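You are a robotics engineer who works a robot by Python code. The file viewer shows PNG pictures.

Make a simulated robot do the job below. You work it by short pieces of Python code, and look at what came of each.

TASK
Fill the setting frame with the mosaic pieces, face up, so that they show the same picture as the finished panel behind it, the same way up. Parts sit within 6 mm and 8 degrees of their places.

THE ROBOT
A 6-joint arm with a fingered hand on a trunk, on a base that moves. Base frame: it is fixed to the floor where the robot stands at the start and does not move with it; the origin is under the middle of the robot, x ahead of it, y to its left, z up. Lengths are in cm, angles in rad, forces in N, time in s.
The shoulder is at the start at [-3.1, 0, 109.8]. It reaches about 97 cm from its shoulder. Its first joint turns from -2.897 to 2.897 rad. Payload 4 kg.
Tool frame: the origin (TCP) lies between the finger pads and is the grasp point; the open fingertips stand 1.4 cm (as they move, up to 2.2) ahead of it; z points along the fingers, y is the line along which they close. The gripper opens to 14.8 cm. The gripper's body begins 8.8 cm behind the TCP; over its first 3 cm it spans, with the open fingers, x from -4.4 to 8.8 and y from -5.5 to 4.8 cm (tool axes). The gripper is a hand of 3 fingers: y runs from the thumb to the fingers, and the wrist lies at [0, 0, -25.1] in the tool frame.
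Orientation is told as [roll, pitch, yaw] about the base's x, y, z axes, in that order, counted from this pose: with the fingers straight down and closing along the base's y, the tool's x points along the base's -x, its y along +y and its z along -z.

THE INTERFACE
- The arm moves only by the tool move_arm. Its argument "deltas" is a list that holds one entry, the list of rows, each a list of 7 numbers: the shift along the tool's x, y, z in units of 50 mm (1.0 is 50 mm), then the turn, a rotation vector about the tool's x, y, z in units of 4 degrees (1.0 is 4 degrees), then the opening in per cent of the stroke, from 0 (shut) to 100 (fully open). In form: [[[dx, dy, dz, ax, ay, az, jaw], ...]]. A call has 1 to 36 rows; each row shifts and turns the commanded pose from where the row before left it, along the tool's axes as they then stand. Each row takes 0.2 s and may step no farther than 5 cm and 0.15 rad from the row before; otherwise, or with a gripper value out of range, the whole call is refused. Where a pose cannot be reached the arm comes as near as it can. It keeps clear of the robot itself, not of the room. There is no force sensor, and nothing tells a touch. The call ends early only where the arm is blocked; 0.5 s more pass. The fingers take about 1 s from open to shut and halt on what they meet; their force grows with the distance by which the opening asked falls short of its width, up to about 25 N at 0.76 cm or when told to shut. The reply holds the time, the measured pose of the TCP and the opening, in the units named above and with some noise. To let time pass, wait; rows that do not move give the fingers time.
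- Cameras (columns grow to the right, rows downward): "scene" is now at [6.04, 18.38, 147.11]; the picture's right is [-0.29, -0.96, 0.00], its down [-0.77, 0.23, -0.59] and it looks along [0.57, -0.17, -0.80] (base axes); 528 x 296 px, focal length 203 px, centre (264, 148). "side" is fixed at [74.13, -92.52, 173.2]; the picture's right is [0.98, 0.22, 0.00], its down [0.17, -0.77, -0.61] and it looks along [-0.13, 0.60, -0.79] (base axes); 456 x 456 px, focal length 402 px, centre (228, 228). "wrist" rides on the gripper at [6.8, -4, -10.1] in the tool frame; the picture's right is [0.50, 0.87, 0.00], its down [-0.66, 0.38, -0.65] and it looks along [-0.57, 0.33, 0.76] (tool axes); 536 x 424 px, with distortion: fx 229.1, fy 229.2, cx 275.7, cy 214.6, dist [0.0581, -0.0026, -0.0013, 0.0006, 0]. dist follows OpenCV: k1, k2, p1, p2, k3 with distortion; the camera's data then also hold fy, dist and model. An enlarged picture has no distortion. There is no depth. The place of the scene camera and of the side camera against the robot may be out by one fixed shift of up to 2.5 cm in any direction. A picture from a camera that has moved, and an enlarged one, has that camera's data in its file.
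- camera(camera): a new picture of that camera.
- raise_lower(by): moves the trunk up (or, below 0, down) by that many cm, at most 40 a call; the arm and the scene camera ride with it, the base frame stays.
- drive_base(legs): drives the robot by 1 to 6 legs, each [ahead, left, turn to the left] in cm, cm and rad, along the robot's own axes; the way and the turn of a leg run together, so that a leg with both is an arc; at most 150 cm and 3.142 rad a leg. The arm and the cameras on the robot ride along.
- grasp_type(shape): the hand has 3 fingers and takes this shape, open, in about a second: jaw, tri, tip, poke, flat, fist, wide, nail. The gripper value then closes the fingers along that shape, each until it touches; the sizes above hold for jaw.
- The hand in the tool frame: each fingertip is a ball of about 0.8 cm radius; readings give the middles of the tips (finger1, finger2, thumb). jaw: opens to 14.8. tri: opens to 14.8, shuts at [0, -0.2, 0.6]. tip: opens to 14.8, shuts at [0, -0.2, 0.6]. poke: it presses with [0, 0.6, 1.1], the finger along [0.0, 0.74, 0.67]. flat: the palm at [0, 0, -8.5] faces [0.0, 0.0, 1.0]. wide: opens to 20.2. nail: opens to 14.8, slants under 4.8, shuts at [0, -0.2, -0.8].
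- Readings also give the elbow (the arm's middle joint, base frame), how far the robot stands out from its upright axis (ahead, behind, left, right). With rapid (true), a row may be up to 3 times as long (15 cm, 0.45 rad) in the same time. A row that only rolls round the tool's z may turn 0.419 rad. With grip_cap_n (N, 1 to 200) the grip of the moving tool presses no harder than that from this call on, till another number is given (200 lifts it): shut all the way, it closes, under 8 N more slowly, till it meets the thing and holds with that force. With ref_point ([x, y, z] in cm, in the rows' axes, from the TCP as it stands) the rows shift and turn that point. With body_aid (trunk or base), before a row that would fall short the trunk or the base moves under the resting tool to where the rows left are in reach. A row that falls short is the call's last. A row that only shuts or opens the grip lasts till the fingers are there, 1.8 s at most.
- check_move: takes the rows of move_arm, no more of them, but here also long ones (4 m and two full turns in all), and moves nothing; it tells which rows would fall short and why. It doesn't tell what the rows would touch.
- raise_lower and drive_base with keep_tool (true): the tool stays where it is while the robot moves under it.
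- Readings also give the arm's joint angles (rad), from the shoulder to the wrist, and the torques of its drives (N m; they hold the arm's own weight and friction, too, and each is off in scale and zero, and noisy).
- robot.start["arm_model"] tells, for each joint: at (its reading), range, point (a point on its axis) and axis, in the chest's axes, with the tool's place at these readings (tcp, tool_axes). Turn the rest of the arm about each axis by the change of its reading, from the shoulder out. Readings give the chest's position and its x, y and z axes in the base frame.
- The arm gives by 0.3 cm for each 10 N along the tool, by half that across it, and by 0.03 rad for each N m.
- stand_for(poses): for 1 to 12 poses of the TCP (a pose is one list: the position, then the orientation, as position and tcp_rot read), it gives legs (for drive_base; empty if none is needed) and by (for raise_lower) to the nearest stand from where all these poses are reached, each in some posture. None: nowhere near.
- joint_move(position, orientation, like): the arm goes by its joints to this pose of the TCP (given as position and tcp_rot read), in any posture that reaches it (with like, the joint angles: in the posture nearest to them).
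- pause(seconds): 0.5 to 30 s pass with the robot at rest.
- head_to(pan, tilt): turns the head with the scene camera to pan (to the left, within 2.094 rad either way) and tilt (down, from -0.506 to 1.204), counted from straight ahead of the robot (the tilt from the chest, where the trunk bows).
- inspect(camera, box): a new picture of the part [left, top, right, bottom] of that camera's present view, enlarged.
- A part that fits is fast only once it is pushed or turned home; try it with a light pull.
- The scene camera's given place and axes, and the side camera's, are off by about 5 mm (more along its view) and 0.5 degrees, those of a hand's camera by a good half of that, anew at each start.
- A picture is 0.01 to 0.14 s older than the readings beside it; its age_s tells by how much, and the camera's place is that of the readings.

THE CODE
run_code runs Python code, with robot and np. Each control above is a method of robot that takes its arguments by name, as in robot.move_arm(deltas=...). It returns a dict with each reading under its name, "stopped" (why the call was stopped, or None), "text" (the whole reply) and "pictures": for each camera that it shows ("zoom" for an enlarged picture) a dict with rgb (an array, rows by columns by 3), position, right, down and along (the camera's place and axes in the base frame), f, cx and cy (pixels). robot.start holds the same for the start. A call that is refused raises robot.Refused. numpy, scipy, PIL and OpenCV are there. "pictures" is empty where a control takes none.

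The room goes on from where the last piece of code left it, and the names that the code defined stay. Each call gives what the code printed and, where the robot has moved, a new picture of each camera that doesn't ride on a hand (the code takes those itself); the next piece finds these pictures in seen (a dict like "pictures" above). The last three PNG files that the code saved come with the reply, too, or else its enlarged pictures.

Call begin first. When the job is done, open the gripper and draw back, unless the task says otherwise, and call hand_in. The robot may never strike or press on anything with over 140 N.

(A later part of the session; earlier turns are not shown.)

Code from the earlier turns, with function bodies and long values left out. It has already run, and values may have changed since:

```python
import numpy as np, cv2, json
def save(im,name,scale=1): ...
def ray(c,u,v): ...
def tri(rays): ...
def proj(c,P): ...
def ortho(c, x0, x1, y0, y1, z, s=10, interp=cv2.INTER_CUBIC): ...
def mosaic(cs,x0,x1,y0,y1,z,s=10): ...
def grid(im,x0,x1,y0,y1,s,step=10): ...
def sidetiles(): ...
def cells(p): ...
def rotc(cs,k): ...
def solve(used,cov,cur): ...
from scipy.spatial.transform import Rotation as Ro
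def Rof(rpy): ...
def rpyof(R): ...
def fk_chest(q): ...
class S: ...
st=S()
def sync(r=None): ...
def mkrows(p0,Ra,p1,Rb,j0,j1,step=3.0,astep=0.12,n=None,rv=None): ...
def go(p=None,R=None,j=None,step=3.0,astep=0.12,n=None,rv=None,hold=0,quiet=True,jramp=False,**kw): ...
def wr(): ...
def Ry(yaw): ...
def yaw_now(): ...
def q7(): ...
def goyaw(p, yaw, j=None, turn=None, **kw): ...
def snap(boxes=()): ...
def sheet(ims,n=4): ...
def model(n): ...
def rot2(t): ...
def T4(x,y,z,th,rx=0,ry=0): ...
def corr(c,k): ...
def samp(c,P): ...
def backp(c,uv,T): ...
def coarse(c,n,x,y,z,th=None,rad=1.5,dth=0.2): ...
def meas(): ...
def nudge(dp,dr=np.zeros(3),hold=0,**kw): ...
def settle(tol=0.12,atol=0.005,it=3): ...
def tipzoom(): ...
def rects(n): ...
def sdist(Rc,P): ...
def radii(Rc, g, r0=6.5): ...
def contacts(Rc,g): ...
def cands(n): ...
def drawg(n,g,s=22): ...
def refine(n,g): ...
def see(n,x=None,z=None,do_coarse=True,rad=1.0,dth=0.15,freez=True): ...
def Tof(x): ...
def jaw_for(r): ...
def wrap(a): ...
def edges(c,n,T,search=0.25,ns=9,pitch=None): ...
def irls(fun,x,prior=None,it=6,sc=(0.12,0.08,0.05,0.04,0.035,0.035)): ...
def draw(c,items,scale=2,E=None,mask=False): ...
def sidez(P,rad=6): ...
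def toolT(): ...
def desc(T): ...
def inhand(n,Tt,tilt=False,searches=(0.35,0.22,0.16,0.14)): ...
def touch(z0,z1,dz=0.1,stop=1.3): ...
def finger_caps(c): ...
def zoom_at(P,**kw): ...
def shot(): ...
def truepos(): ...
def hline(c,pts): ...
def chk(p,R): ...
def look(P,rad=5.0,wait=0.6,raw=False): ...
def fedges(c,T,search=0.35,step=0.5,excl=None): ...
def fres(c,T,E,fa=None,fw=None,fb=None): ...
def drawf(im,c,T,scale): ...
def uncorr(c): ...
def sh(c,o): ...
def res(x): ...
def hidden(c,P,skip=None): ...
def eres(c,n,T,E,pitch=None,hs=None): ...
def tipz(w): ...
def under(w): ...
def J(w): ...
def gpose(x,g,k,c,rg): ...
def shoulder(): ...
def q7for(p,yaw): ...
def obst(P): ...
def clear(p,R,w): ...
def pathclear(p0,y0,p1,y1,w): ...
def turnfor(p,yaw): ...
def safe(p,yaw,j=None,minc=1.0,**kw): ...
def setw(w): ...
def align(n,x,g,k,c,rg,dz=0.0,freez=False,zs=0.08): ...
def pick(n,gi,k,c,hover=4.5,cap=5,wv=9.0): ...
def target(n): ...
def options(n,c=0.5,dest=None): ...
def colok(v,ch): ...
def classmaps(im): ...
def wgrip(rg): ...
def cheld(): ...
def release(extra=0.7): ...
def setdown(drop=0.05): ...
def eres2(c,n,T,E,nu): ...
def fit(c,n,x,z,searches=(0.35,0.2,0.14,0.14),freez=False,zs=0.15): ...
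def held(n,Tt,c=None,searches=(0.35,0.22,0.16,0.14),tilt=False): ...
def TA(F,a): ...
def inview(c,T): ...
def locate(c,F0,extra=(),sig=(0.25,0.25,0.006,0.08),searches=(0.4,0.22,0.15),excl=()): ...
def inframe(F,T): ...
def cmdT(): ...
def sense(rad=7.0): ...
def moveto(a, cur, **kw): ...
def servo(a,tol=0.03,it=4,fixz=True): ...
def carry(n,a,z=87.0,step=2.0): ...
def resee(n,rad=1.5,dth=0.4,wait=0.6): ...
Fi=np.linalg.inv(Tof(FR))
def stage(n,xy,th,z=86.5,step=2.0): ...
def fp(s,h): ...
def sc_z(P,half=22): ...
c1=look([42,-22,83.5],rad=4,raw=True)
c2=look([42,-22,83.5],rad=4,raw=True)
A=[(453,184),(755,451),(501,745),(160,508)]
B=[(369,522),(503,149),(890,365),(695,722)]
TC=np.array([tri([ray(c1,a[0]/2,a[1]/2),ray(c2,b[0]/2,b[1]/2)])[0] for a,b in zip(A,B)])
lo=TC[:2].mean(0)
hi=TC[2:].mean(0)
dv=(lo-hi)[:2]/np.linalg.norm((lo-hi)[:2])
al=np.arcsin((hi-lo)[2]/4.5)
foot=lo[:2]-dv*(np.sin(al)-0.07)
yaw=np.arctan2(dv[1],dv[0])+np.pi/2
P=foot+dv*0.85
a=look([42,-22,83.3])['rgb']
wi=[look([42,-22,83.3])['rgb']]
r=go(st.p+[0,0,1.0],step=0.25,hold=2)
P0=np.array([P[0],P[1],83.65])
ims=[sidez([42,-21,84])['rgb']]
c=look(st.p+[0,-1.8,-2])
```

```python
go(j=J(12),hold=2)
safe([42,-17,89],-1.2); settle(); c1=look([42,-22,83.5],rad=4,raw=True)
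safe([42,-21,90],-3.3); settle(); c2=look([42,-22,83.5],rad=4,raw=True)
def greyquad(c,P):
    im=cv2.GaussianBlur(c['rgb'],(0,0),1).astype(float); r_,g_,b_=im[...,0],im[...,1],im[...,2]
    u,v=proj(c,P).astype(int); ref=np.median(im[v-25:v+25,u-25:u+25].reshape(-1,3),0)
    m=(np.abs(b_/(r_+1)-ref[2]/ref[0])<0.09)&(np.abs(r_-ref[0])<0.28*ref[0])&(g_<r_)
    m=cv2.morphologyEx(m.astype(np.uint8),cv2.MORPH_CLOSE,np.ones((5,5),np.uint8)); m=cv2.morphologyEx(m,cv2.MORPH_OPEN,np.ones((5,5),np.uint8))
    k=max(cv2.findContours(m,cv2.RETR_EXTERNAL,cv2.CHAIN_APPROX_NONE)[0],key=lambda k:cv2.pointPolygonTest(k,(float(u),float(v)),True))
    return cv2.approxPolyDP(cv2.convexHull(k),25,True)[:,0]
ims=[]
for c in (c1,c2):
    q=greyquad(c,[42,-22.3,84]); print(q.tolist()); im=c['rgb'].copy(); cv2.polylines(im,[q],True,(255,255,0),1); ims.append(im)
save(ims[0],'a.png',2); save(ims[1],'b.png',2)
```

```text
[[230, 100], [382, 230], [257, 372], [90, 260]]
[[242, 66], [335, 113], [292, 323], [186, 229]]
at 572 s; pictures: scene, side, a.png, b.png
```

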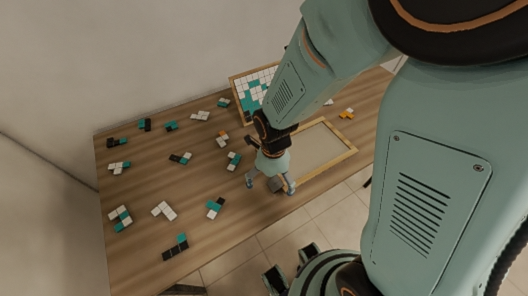

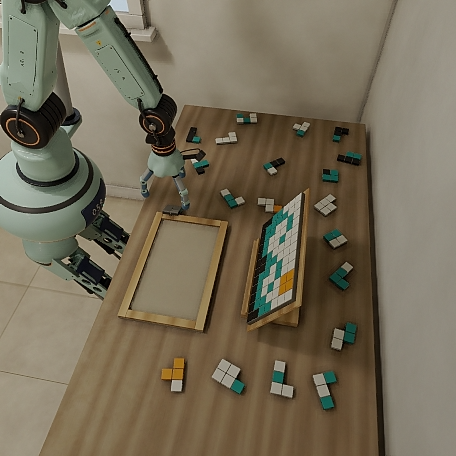

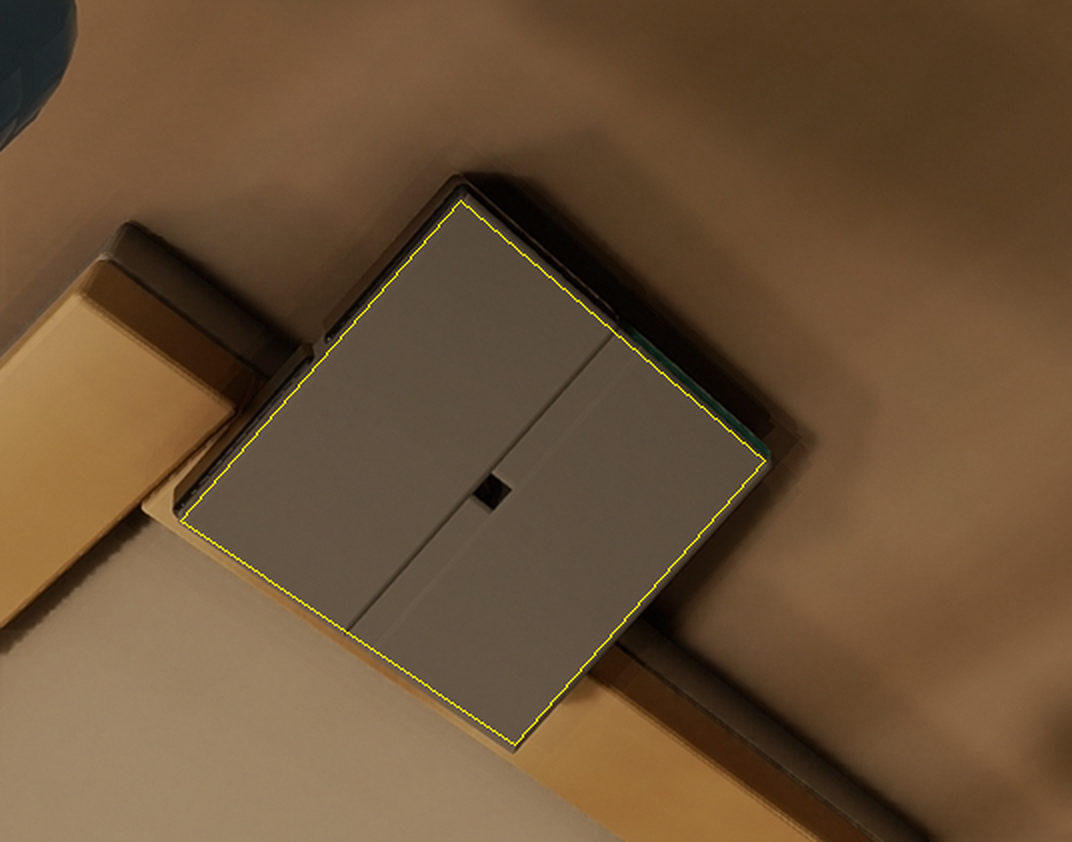

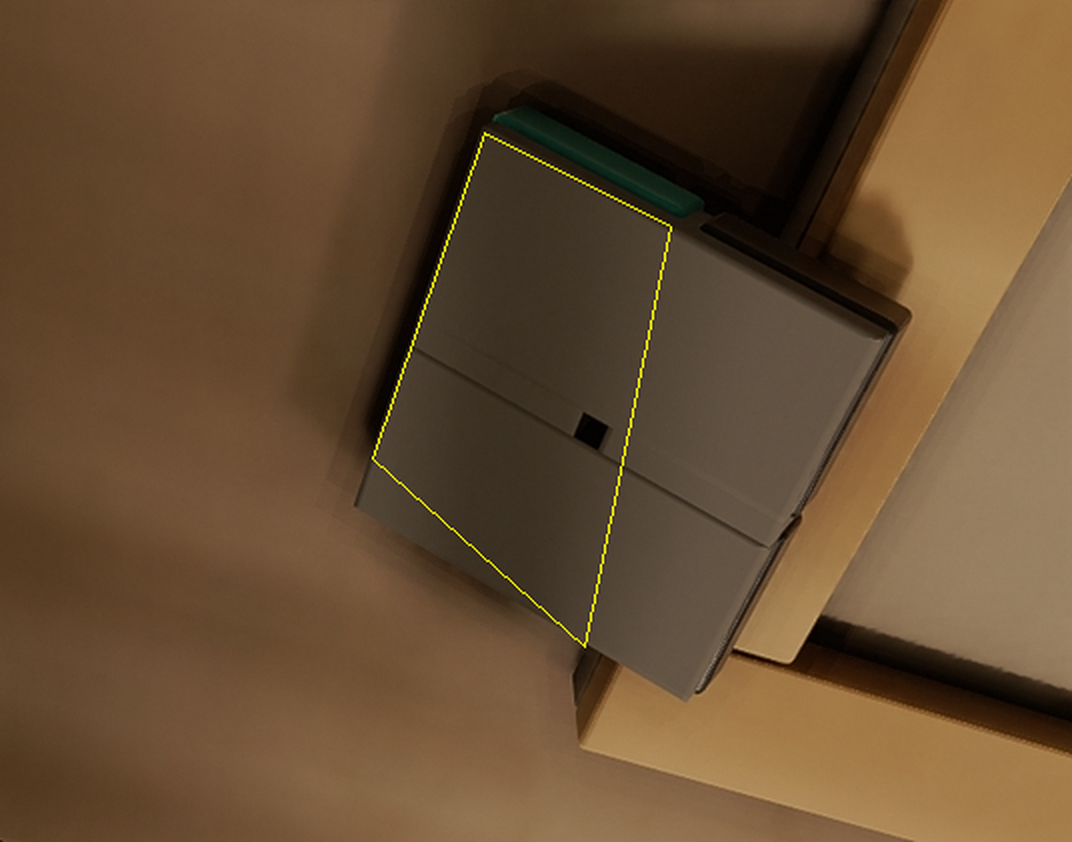

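```python
A=[(463,194),(769,462),(515,750),(177,522)]; B=[(356,505),(484,130),(879,340),(686,700)]
TC=np.array([tri([ray(c1,a[0]/2,a[1]/2),ray(c2,b[0]/2,b[1]/2)])[0] for a,b in zip(A,B)]); print(TC.round(2), np.linalg.norm(TC-np.roll(TC,1,0),axis=1))
lo=TC[:2].mean(0); hi=TC[2:].mean(0); dv=(lo-hi)[:2]/np.linalg.norm((lo-hi)[:2]); al=np.arcsin((hi-lo)[2]/4.5); foot=lo[:2]-dv*(np.sin(al)-0.07); print(foot,dv,np.degrees(al))
yaw=np.arctan2(dv[1],dv[0])+np.pi/2
go(j=J(6.0),hold=3); go(j=J(6.7),hold=2)
P=foot+dv*0.65; P0=np.array([P[0],P[1],83.55])
safe([P[0],P[1],88],yaw); settle(0.08); go([P[0],P[1],85.0],step=1); go(P0,step=0.4); st.r=robot.pause(seconds=0.6); print(st.r['position'],st.p,st.r['fingertips'])
r=go(j=J(5.0),hold=6,grip_cap_n=4); print(r['width'],r['fingertips'])
ims=[sidez([42,-21,83])['rgb']]; wi=[look([42,-22,83.3])['rgb']]
for d in ([0,0,1.0],[0,-0.2,2.0]):
    r=go(P0+d,step=0.25,hold=1); print(r['width'],r['fingertips'])
    ims.append(sidez([42,-21,83.5])['rgb']); wi.append(look([42,-22,84],wait=0)['rgb'])
save(np.hstack(ims),'a.png',1.3); save(np.hstack(wi),'b.png',1.15)
```

```text
[[ 40.   -20.78  83.03]
 [ 44.43 -20.61  83.06]
 [ 44.6  -24.51  85.11]
 [ 40.16 -24.69  85.12]] [4.43124787 4.43458251 4.40758025 4.44507964]
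[ 42.23171576 -21.08668449] [-0.0430711   0.99907201] 27.41143902191334
[42.3, -20.46, 83.56] [ 42.20371954 -20.43728768  83.55      ] [[3.57, 2.08, 0.46], [-3.6, 2.05, 0.56], [0.01, -4.11, 0.61]]
5.08 [[2.98, 1.74, 0.56], [-3.09, 1.68, 0.66], [-0.02, -3.28, 0.65]]
5.13 [[2.92, 1.51, 0.66], [-2.99, 1.65, 0.59], [-0.02, -3.28, 0.65]]
5.1 [[2.97, 1.71, 0.61], [-2.95, 1.64, 0.6], [-0.02, -3.28, 0.65]]
at 584 s; pictures: scene, side, a.png, b.png
```

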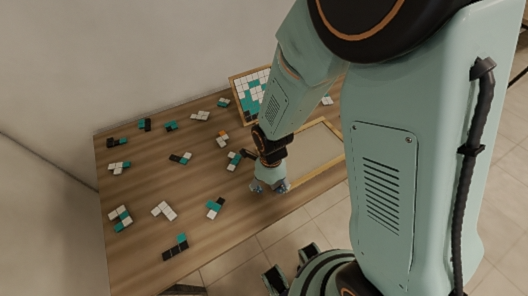

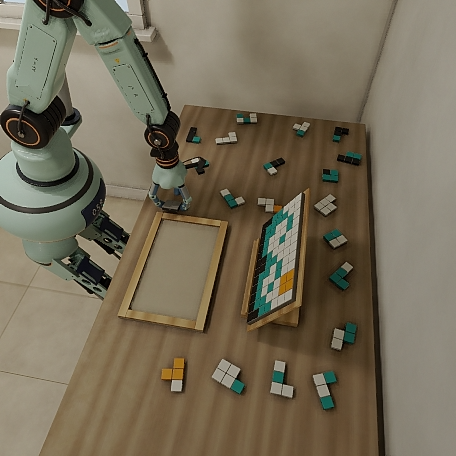

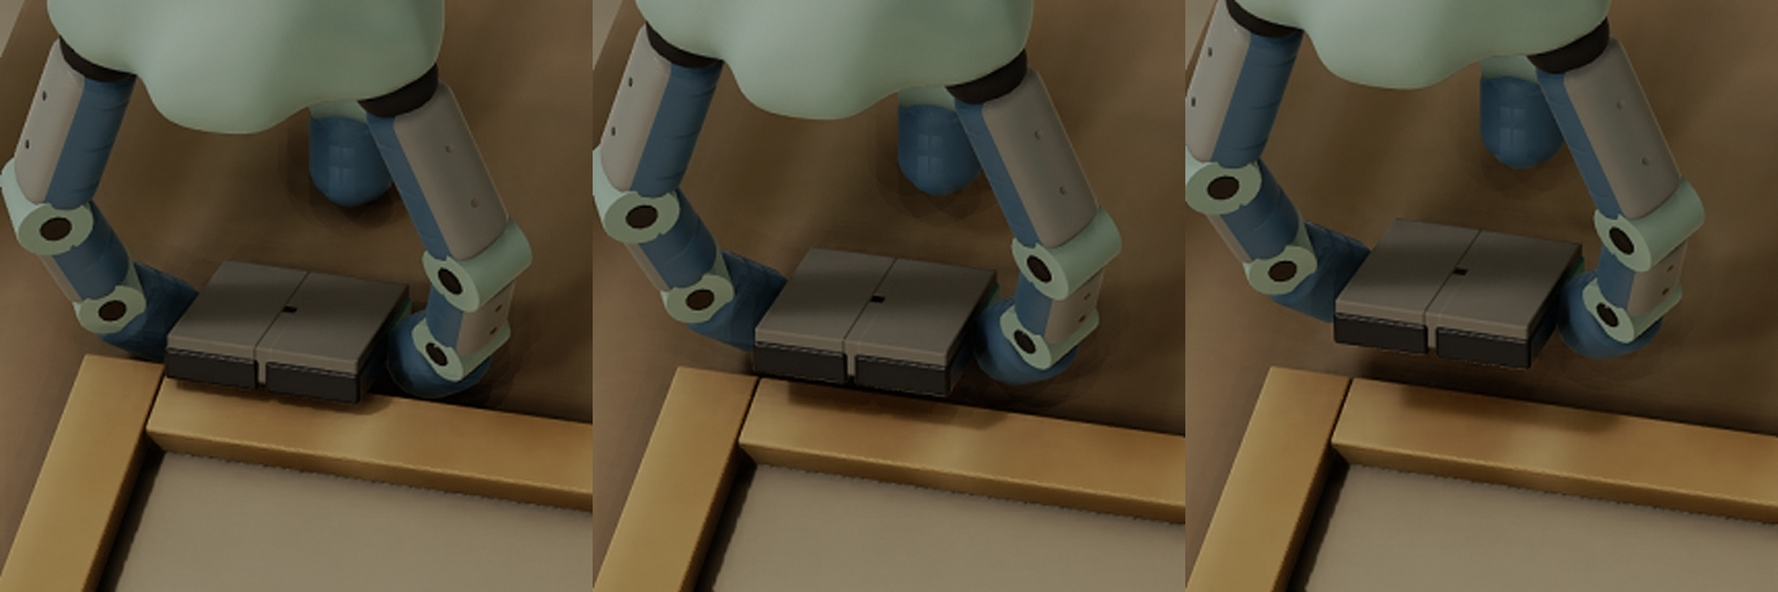

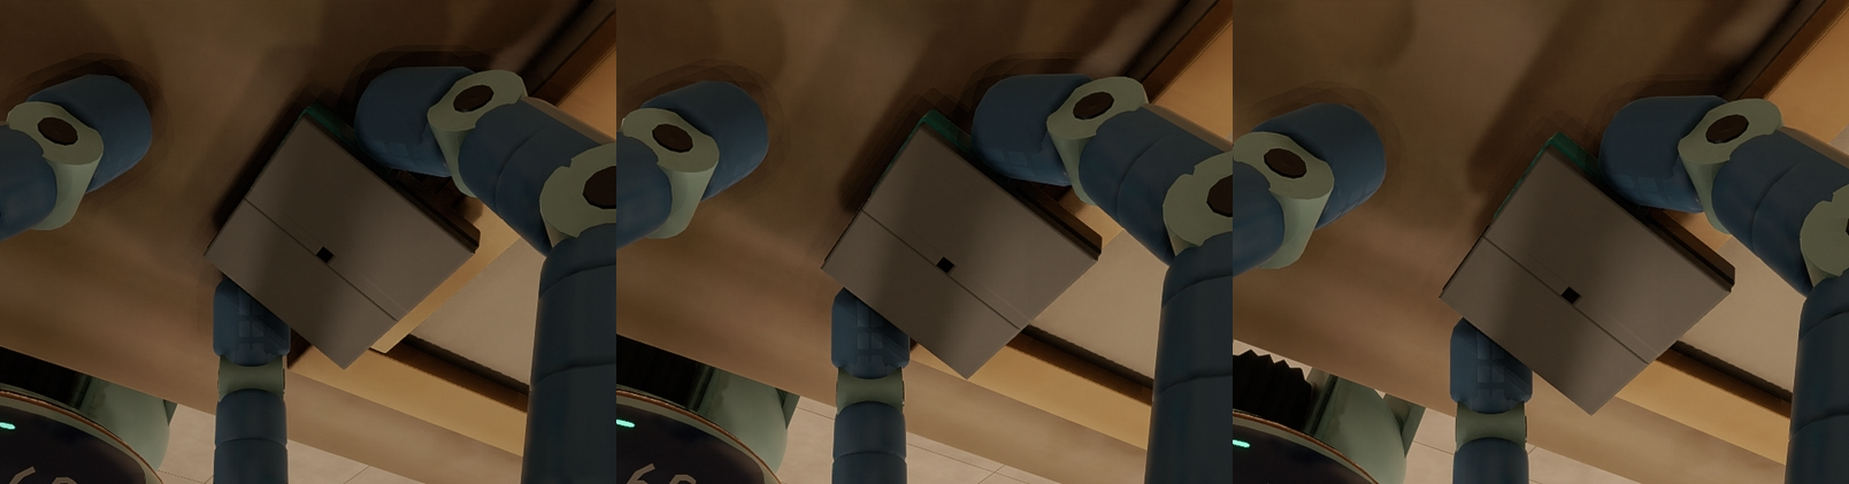

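```python
go(P0+[0,3,2.2],step=0.5); go(P0+[-0.3,8.5,3.0],step=0.6,hold=1)
ims=[];wi=[]
def shots():
    ims.append(sidez(st.p+[0,-1.8,-3])['rgb']); wi.append(look(st.p+[0,-1.8,-1],wait=0)['rgb']); print(st.r['width'],st.r['fingertips'],st.r['clock'])
shots(); st.r=robot.pause(seconds=4); shots()
go(hold=10,grip_cap_n=2); shots(); st.r=robot.pause(seconds=4); shots()
save(np.hstack(ims),'a.png',1.0); save(np.hstack(wi),'b.png',0.9)
```

```text
5.14 [[2.93, 1.55, 0.58], [-2.89, 1.64, 0.64], [-0.02, -3.28, 0.65]] 588.5
5.18 [[2.9, 1.54, 0.57], [-2.9, 1.68, 0.54], [-0.02, -3.28, 0.65]] 592.5
5.05 [[2.96, 1.6, 0.57], [-2.96, 1.69, 0.63], [-0.02, -3.28, 0.65]] 595.2
5.05 [[2.89, 1.7, 0.63], [-2.82, 1.61, 0.61], [-0.02, -3.28, 0.65]] 599.2
at 599 s; pictures: scene, side, a.png, b.png
```

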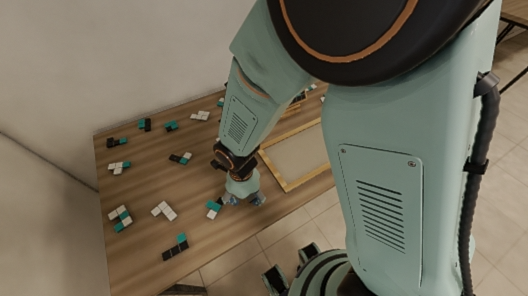

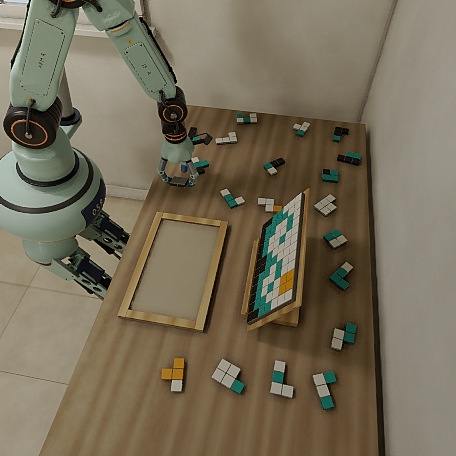

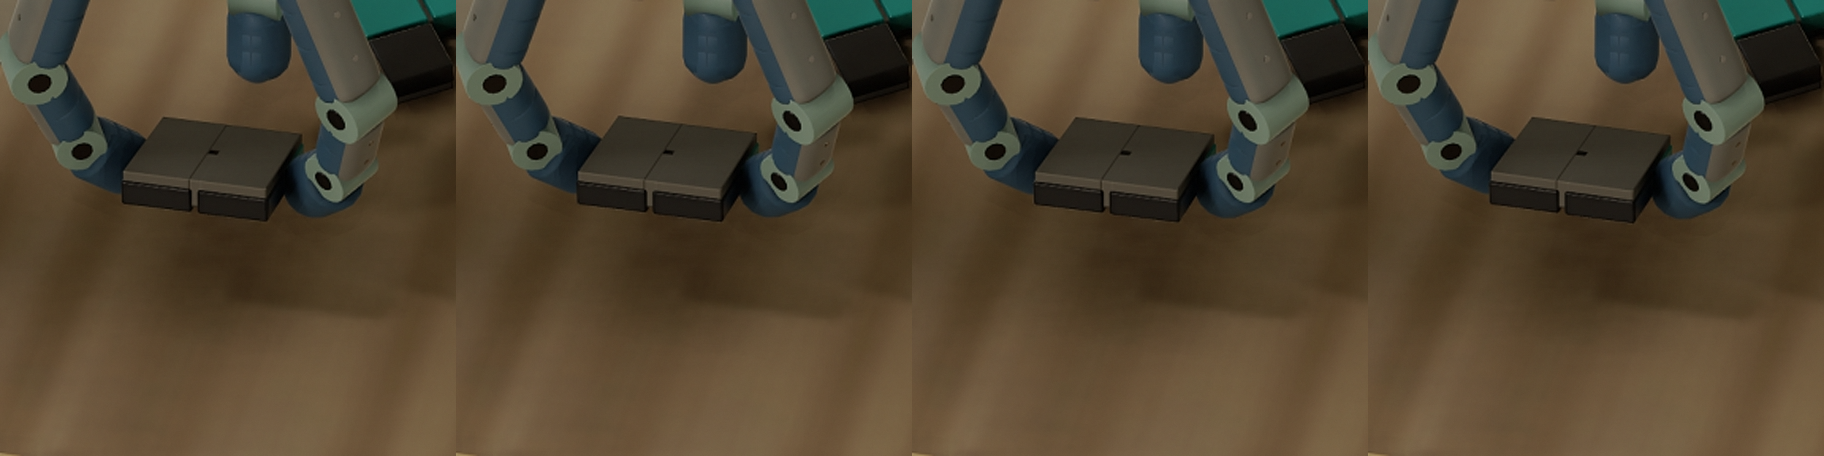

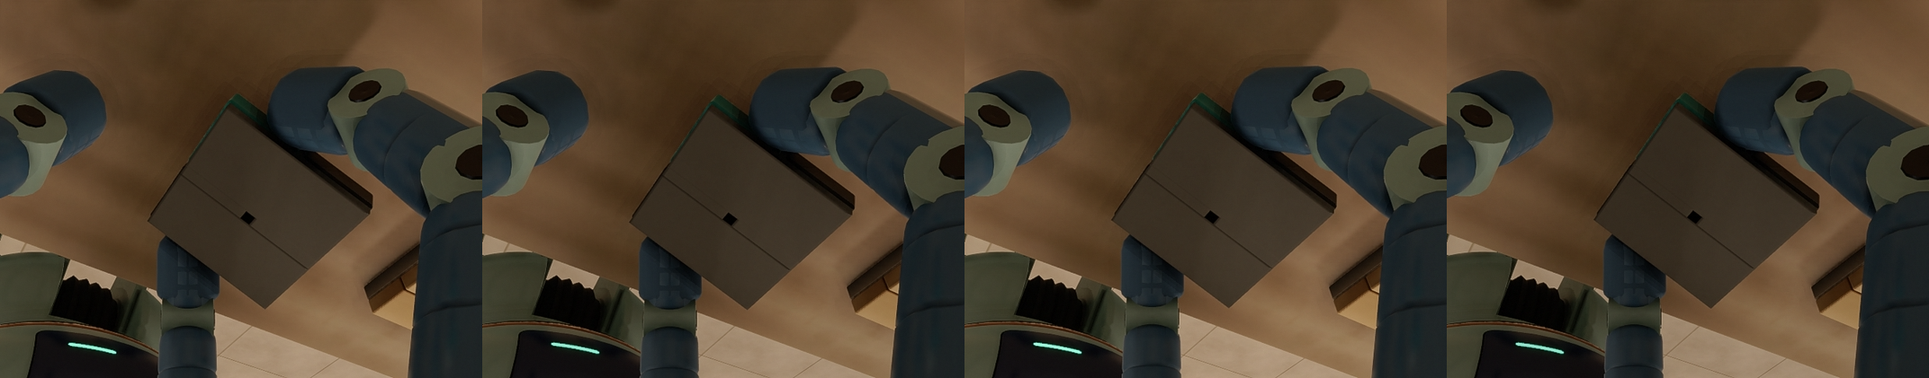

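```python
c=look(st.p+[0,-2.2,-0.5],rad=4,wait=0); q=greyquad(c,st.p+[0,-2.4,0.1]); print(q.tolist()); im=c['rgb'].copy(); cv2.polylines(im,[q],True,(255,255,0),1); save(im,'a.png',2); cP=c
HG=np.array([0,1.65,0.5])
def hinge_go(H,R,n=None,step=0.5,astep=0.06,**kw):
    H0=st.p+st.R@HG; rv=Ro.from_matrix(st.R.T@R).as_rotvec(); Ra=st.R.copy()
    n=max(1,int(np.ceil(np.linalg.norm(H-H0)/step)),int(np.ceil(np.linalg.norm(rv)/astep))); rows=[]; p=st.p.copy(); Rc=Ra.copy()
    for i in range(1,n+1):
        Rn=Ra@Ro.from_rotvec(rv*i/n).as_matrix(); pn=H0+(H-H0)*i/n-Rn@HG
        rows+=mkrows(p,Rc,pn,Rn,st.j,st.j,n=1)[0]; p,Rc=pn,Rn
    if kw.pop('check',False): return robot.check_move(deltas=[rows])['text']
    for i in range(0,len(rows),36):
        st.r=robot.move_arm(deltas=[rows[i:i+36]],**kw)
        if st.r['stopped']: sync(); raise RuntimeError(st.r['text'])
    st.p,st.R=p,Rc; print('hinge',(np.array(st.r['position'])+Rof(st.r['tcp_rot'])@HG).round(2),H.round(2),st.r['width'],st.r['joint angles'])
Rv=st.R.copy(); ax=np.array([np.cos(0.04),np.sin(0.04),0]); Rt=Ro.from_rotvec(ax*np.radians(70)).as_matrix()@Rv
H=st.p+st.R@HG; H1=np.array([43.5,-17,86.6]); print(H); print(hinge_go(H1,Rt,check=True))
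```

```text
[[233, 81], [423, 222], [286, 349], [128, 233]]
[ 41.97478686 -13.5857565   86.05      ]
every row is in reach
fingertips at the last pose, as now bent (base frame): [[46.6, -16.8, 86.5], [40.8, -17.0, 86.6], [43.6, -15.2, 91.2]]
at 599 s; pictures: scene, side, a.png
```

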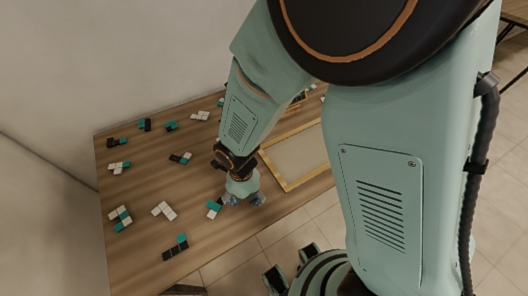

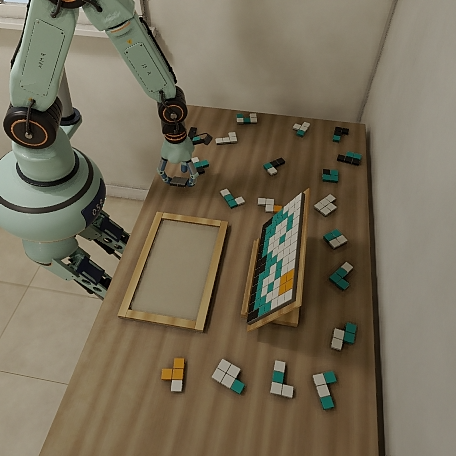

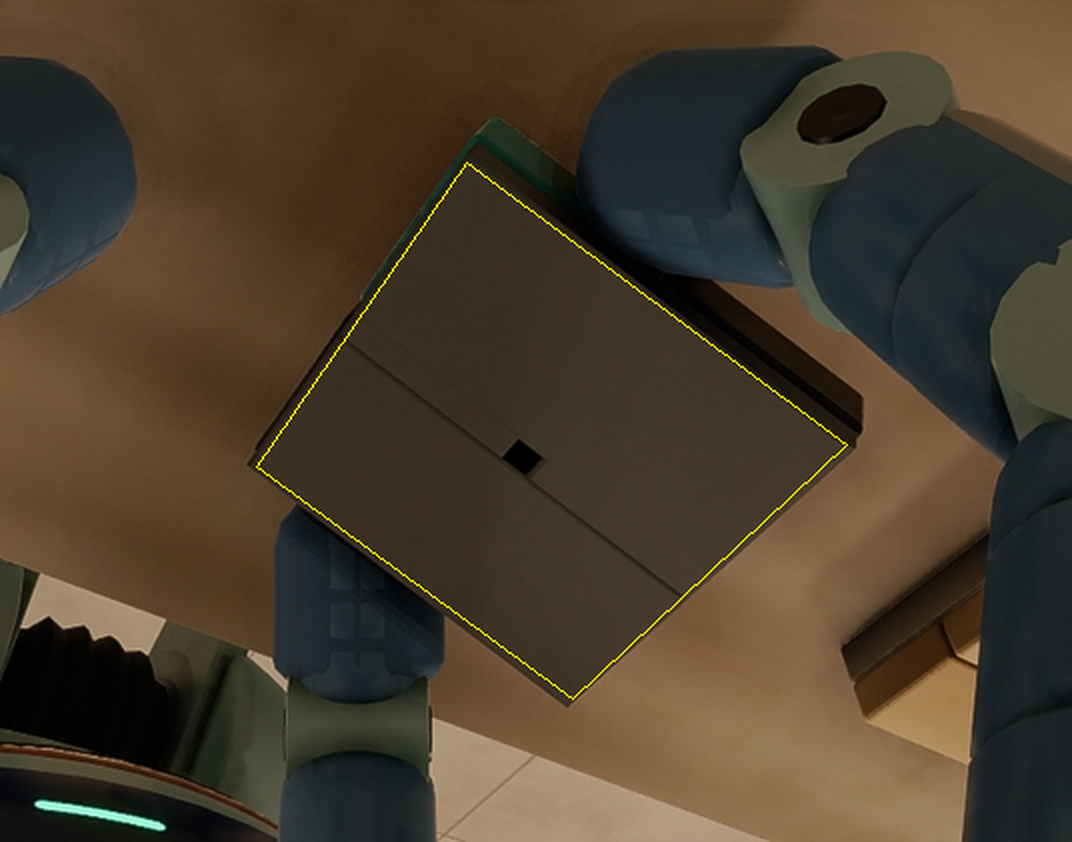

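```python
def pnp(c,pts):
    obj=np.array([[2.25,2.25,0],[-2.25,2.25,0],[-2.25,-2.25,0],[2.25,-2.25,0]]); K=np.array([[c['f'],0,c['cx']],[0,c['f'],c['cy']],[0,0,1]])
    ok,rv,tv=cv2.solvePnP(obj,np.array(pts,float)/2,K,None,flags=cv2.SOLVEPNP_IPPE); rv,tv=cv2.solvePnPRefineLM(obj,np.array(pts,float)/2,K,None,rv,tv)
    Pc=obj@cv2.Rodrigues(rv)[0].T+tv.T; Pw=Pc@np.array([c['right'],c['down'],c['along']])+c['position']
    return (Pw-c['tp'])@c['tR']
Q=pnp(cP,[(466,157),(856,444),(569,707),(249,463)]); print(Q.round(2))
e=(Q[1]+Q[2]-Q[0]-Q[3])/9; print('angle',np.degrees(np.arcsin(-e[2])),'outer back edge from hinge',((Q[1]+Q[2])/2-HG).round(2),'along',((Q[1]+Q[2])/2-HG)@e)
hinge_go(H1,Rt,grip_cap_n=3); st.r=robot.pause(seconds=0.6)
save(sidez(H1+[0,0,-2],7)['rgb'],'a.png',1.6); save(sc_z(H1+[0,0,-1.5],30),'b.png',1.6); save(look(H1,wait=0)['rgb'],'c.png',1.6)
```

```text
[[ 2.16 -0.07  0.52]
 [ 2.16  4.09 -1.19]
 [-2.34  4.09 -1.21]
 [-2.34 -0.07  0.5 ]]
angle 22.373314826265325 outer back edge from hinge [-0.09  2.44 -1.7 ] along 2.9034016175157404
hinge [ 43.67 -17.13  86.7 ] [ 43.5 -17.   86.6] 5.05 [0.471, 0.745, 0.0, 2.119, 1.051, 1.351, 0.089]
at 604 s; pictures: scene, side, a.png, b.png, c.png
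```

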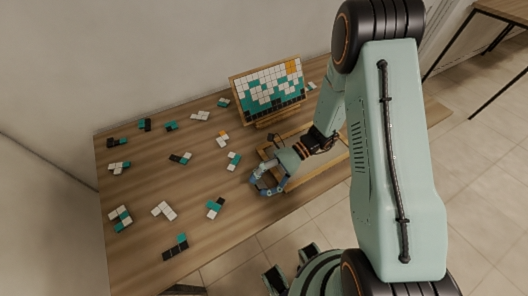

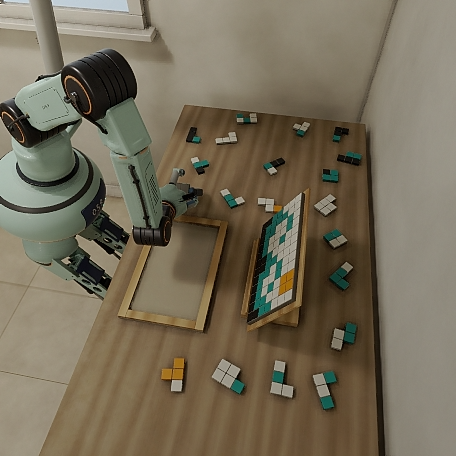

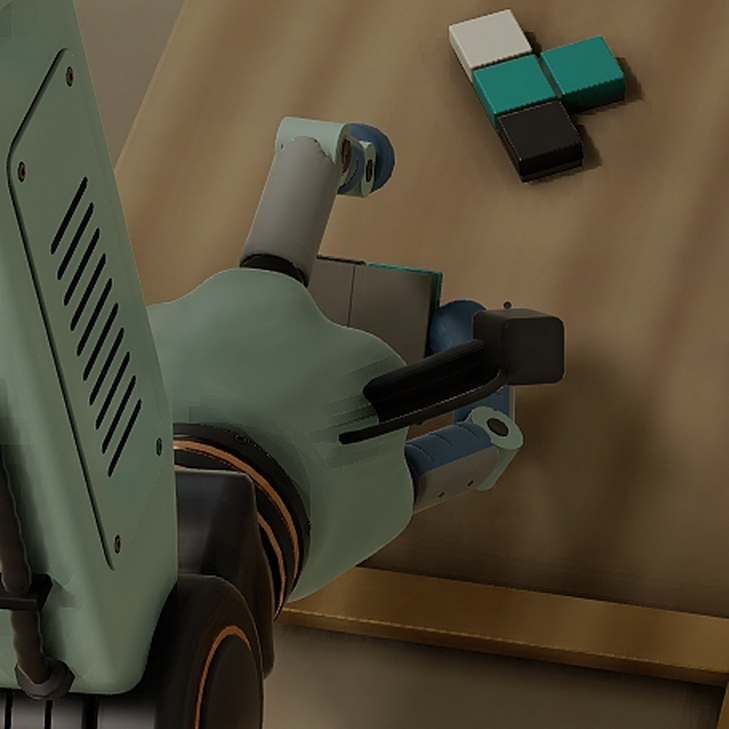

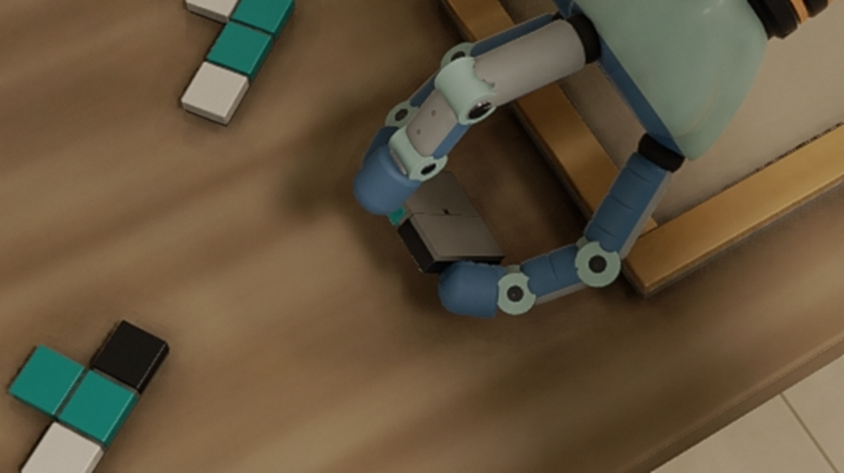

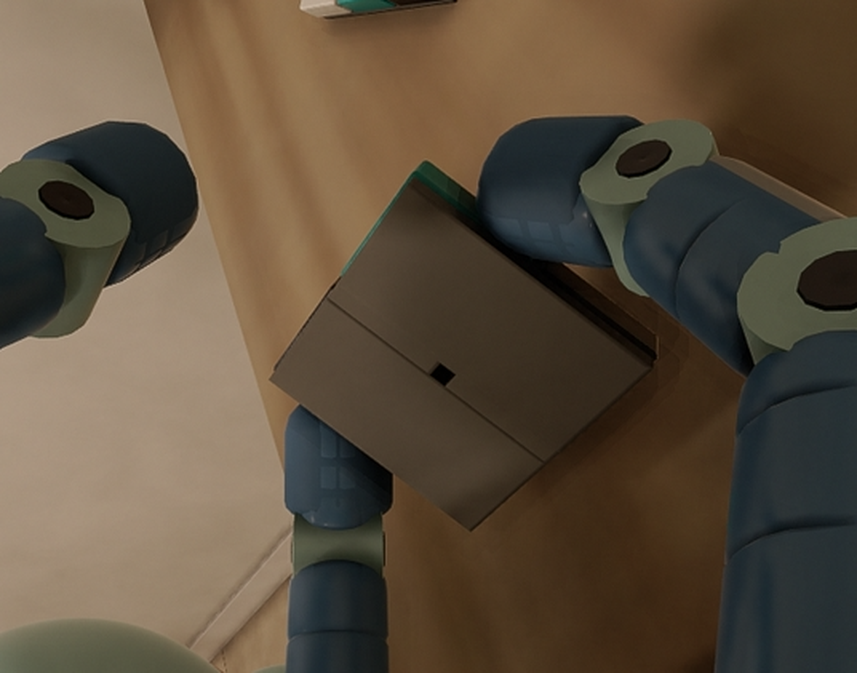

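```python
def Hs(s,h): return np.array([43.4,-24.18+s+0.1,82.05+h-0.05])
ims=[];wi=[]
for s,h in [(3.0,2.9),(2.43,2.85),(1.6,3.2),(0.64,3.3),(-0.5,3.25)]:
    hinge_go(Hs(s,h),Rt,step=0.4 if s>2.9 else 0.15); ims.append(sc_z(Hs(s,h-1.5),25)); wi.append(look(Hs(s,h),wait=0)['rgb'])
save(sheet(ims,3),'a.png',1.2); save(sheet(wi,3),'b.png',1.1)
```

```text
hinge [ 43.74 -21.02  84.79] [ 43.4  -21.08  84.9 ] 5.12 [0.55, 0.813, 0.0, 2.032, 0.974, 1.379, 0.094]
hinge [ 43.61 -21.54  84.78] [ 43.4  -21.65  84.85] 5.03 [0.56, 0.819, 0.0, 2.023, 0.965, 1.384, 0.094]
hinge [ 43.52 -22.32  85.23] [ 43.4  -22.48  85.2 ] 5.03 [0.578, 0.813, 0.0, 2.012, 0.946, 1.398, 0.103]
hinge [ 43.63 -23.25  85.41] [ 43.4  -23.44  85.3 ] 5.1 [0.595, 0.815, 0.0, 1.998, 0.929, 1.412, 0.112]
hinge [ 43.53 -24.4   85.29] [ 43.4  -24.58  85.25] 5.1 [0.614, 0.824, 0.0, 1.974, 0.908, 1.428, 0.12]
at 615 s; pictures: scene, side, a.png, b.png
```

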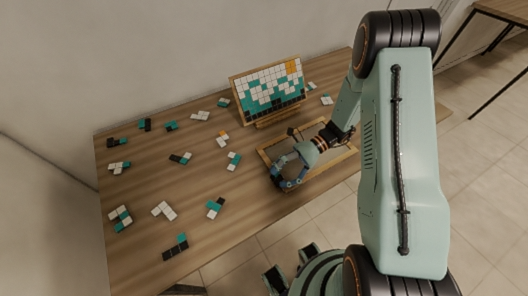

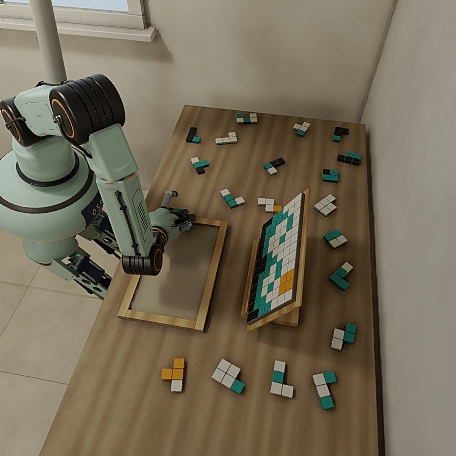

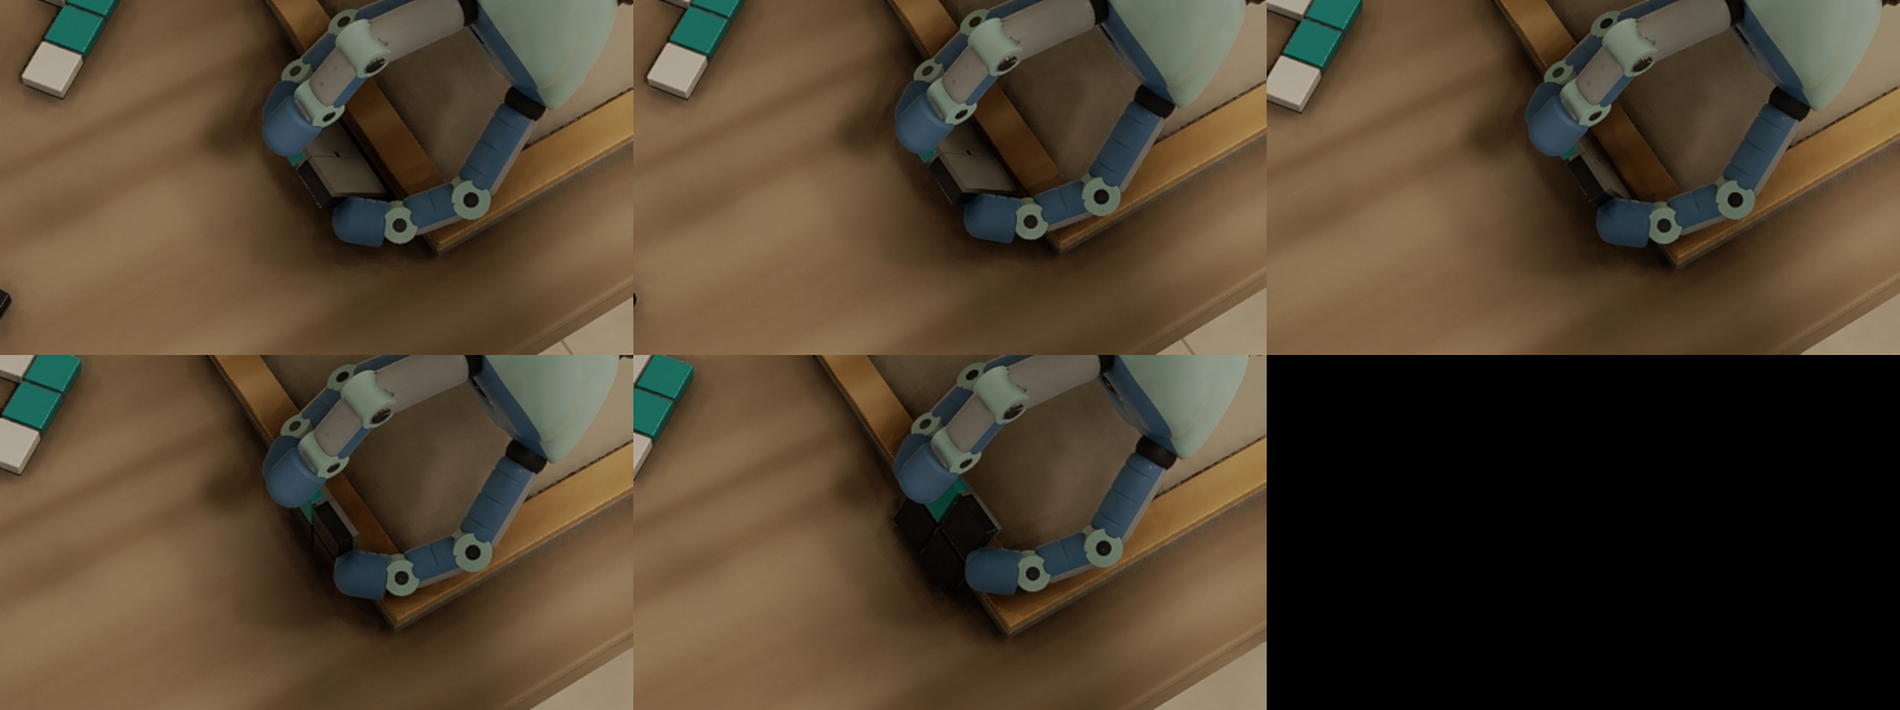

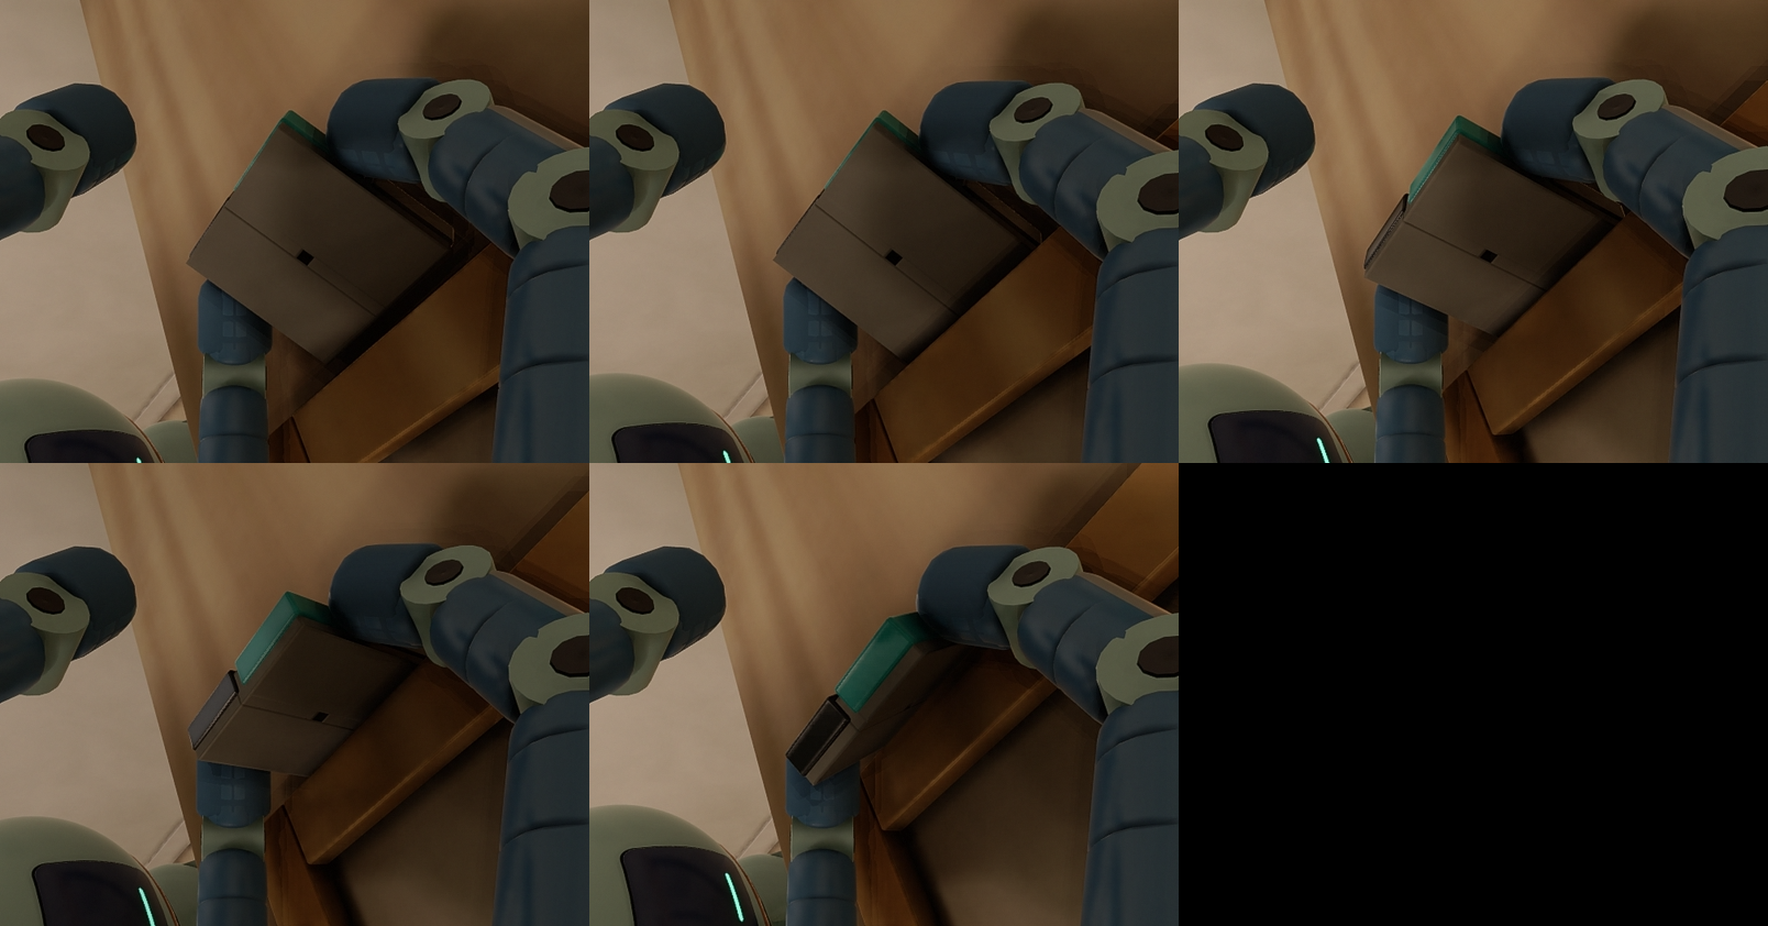

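```python
ims=[]
hinge_go(Hs(-1.1,3.0),Rt,step=0.15); ims.append(sc_z(Hs(0,1.5),25))
hinge_go(Hs(8,3.05),Rt,step=0.6); ims.append(sc_z(Hs(8,1.5),25))
hinge_go(Hs(7.6,1.85),Rt,step=0.15); ims.append(sc_z(Hs(8,1.5),25))
go(j=J(6.2),hold=3); ims.append(sc_z(Hs(8,1.5),25))
hinge_go(Hs(7.6,8),Rt,step=0.8); hinge_go(Hs(7.6,9),Rv,astep=0.1); ims.append(sidez([43,-15,83])['rgb'][80:376])
save(sheet(ims[:4],2),'a.png',1.4); save(ims[4],'b.png',2)
```

```text
hinge [ 43.48 -25.15  85.08] [ 43.4  -25.18  85.  ] 5.09 [0.627, 0.834, 0.0, 1.958, 0.897, 1.433, 0.122]
hinge [ 43.39 -16.07  85.  ] [ 43.4  -16.08  85.05] 5.09 [0.449, 0.782, 0.0, 2.122, 1.08, 1.325, 0.056]
hinge [ 43.45 -16.59  84.2 ] [ 43.4  -16.48  83.85] 5.01 [0.456, 0.813, 0.0, 2.1, 1.073, 1.325, 0.049]
hinge [ 43.55 -16.5   90.14] [ 43.4  -16.48  90.  ] 6.28 [0.464, 0.646, 0.0, 2.162, 1.047, 1.374, 0.14]
hinge [ 43.42 -16.56  91.19] [ 43.4  -16.48  91.  ] 6.31 [-0.206, 0.133, 0.0, 2.328, -0.059, 0.525, 1.782]
at 629 s; pictures: scene, side, a.png, b.png
```

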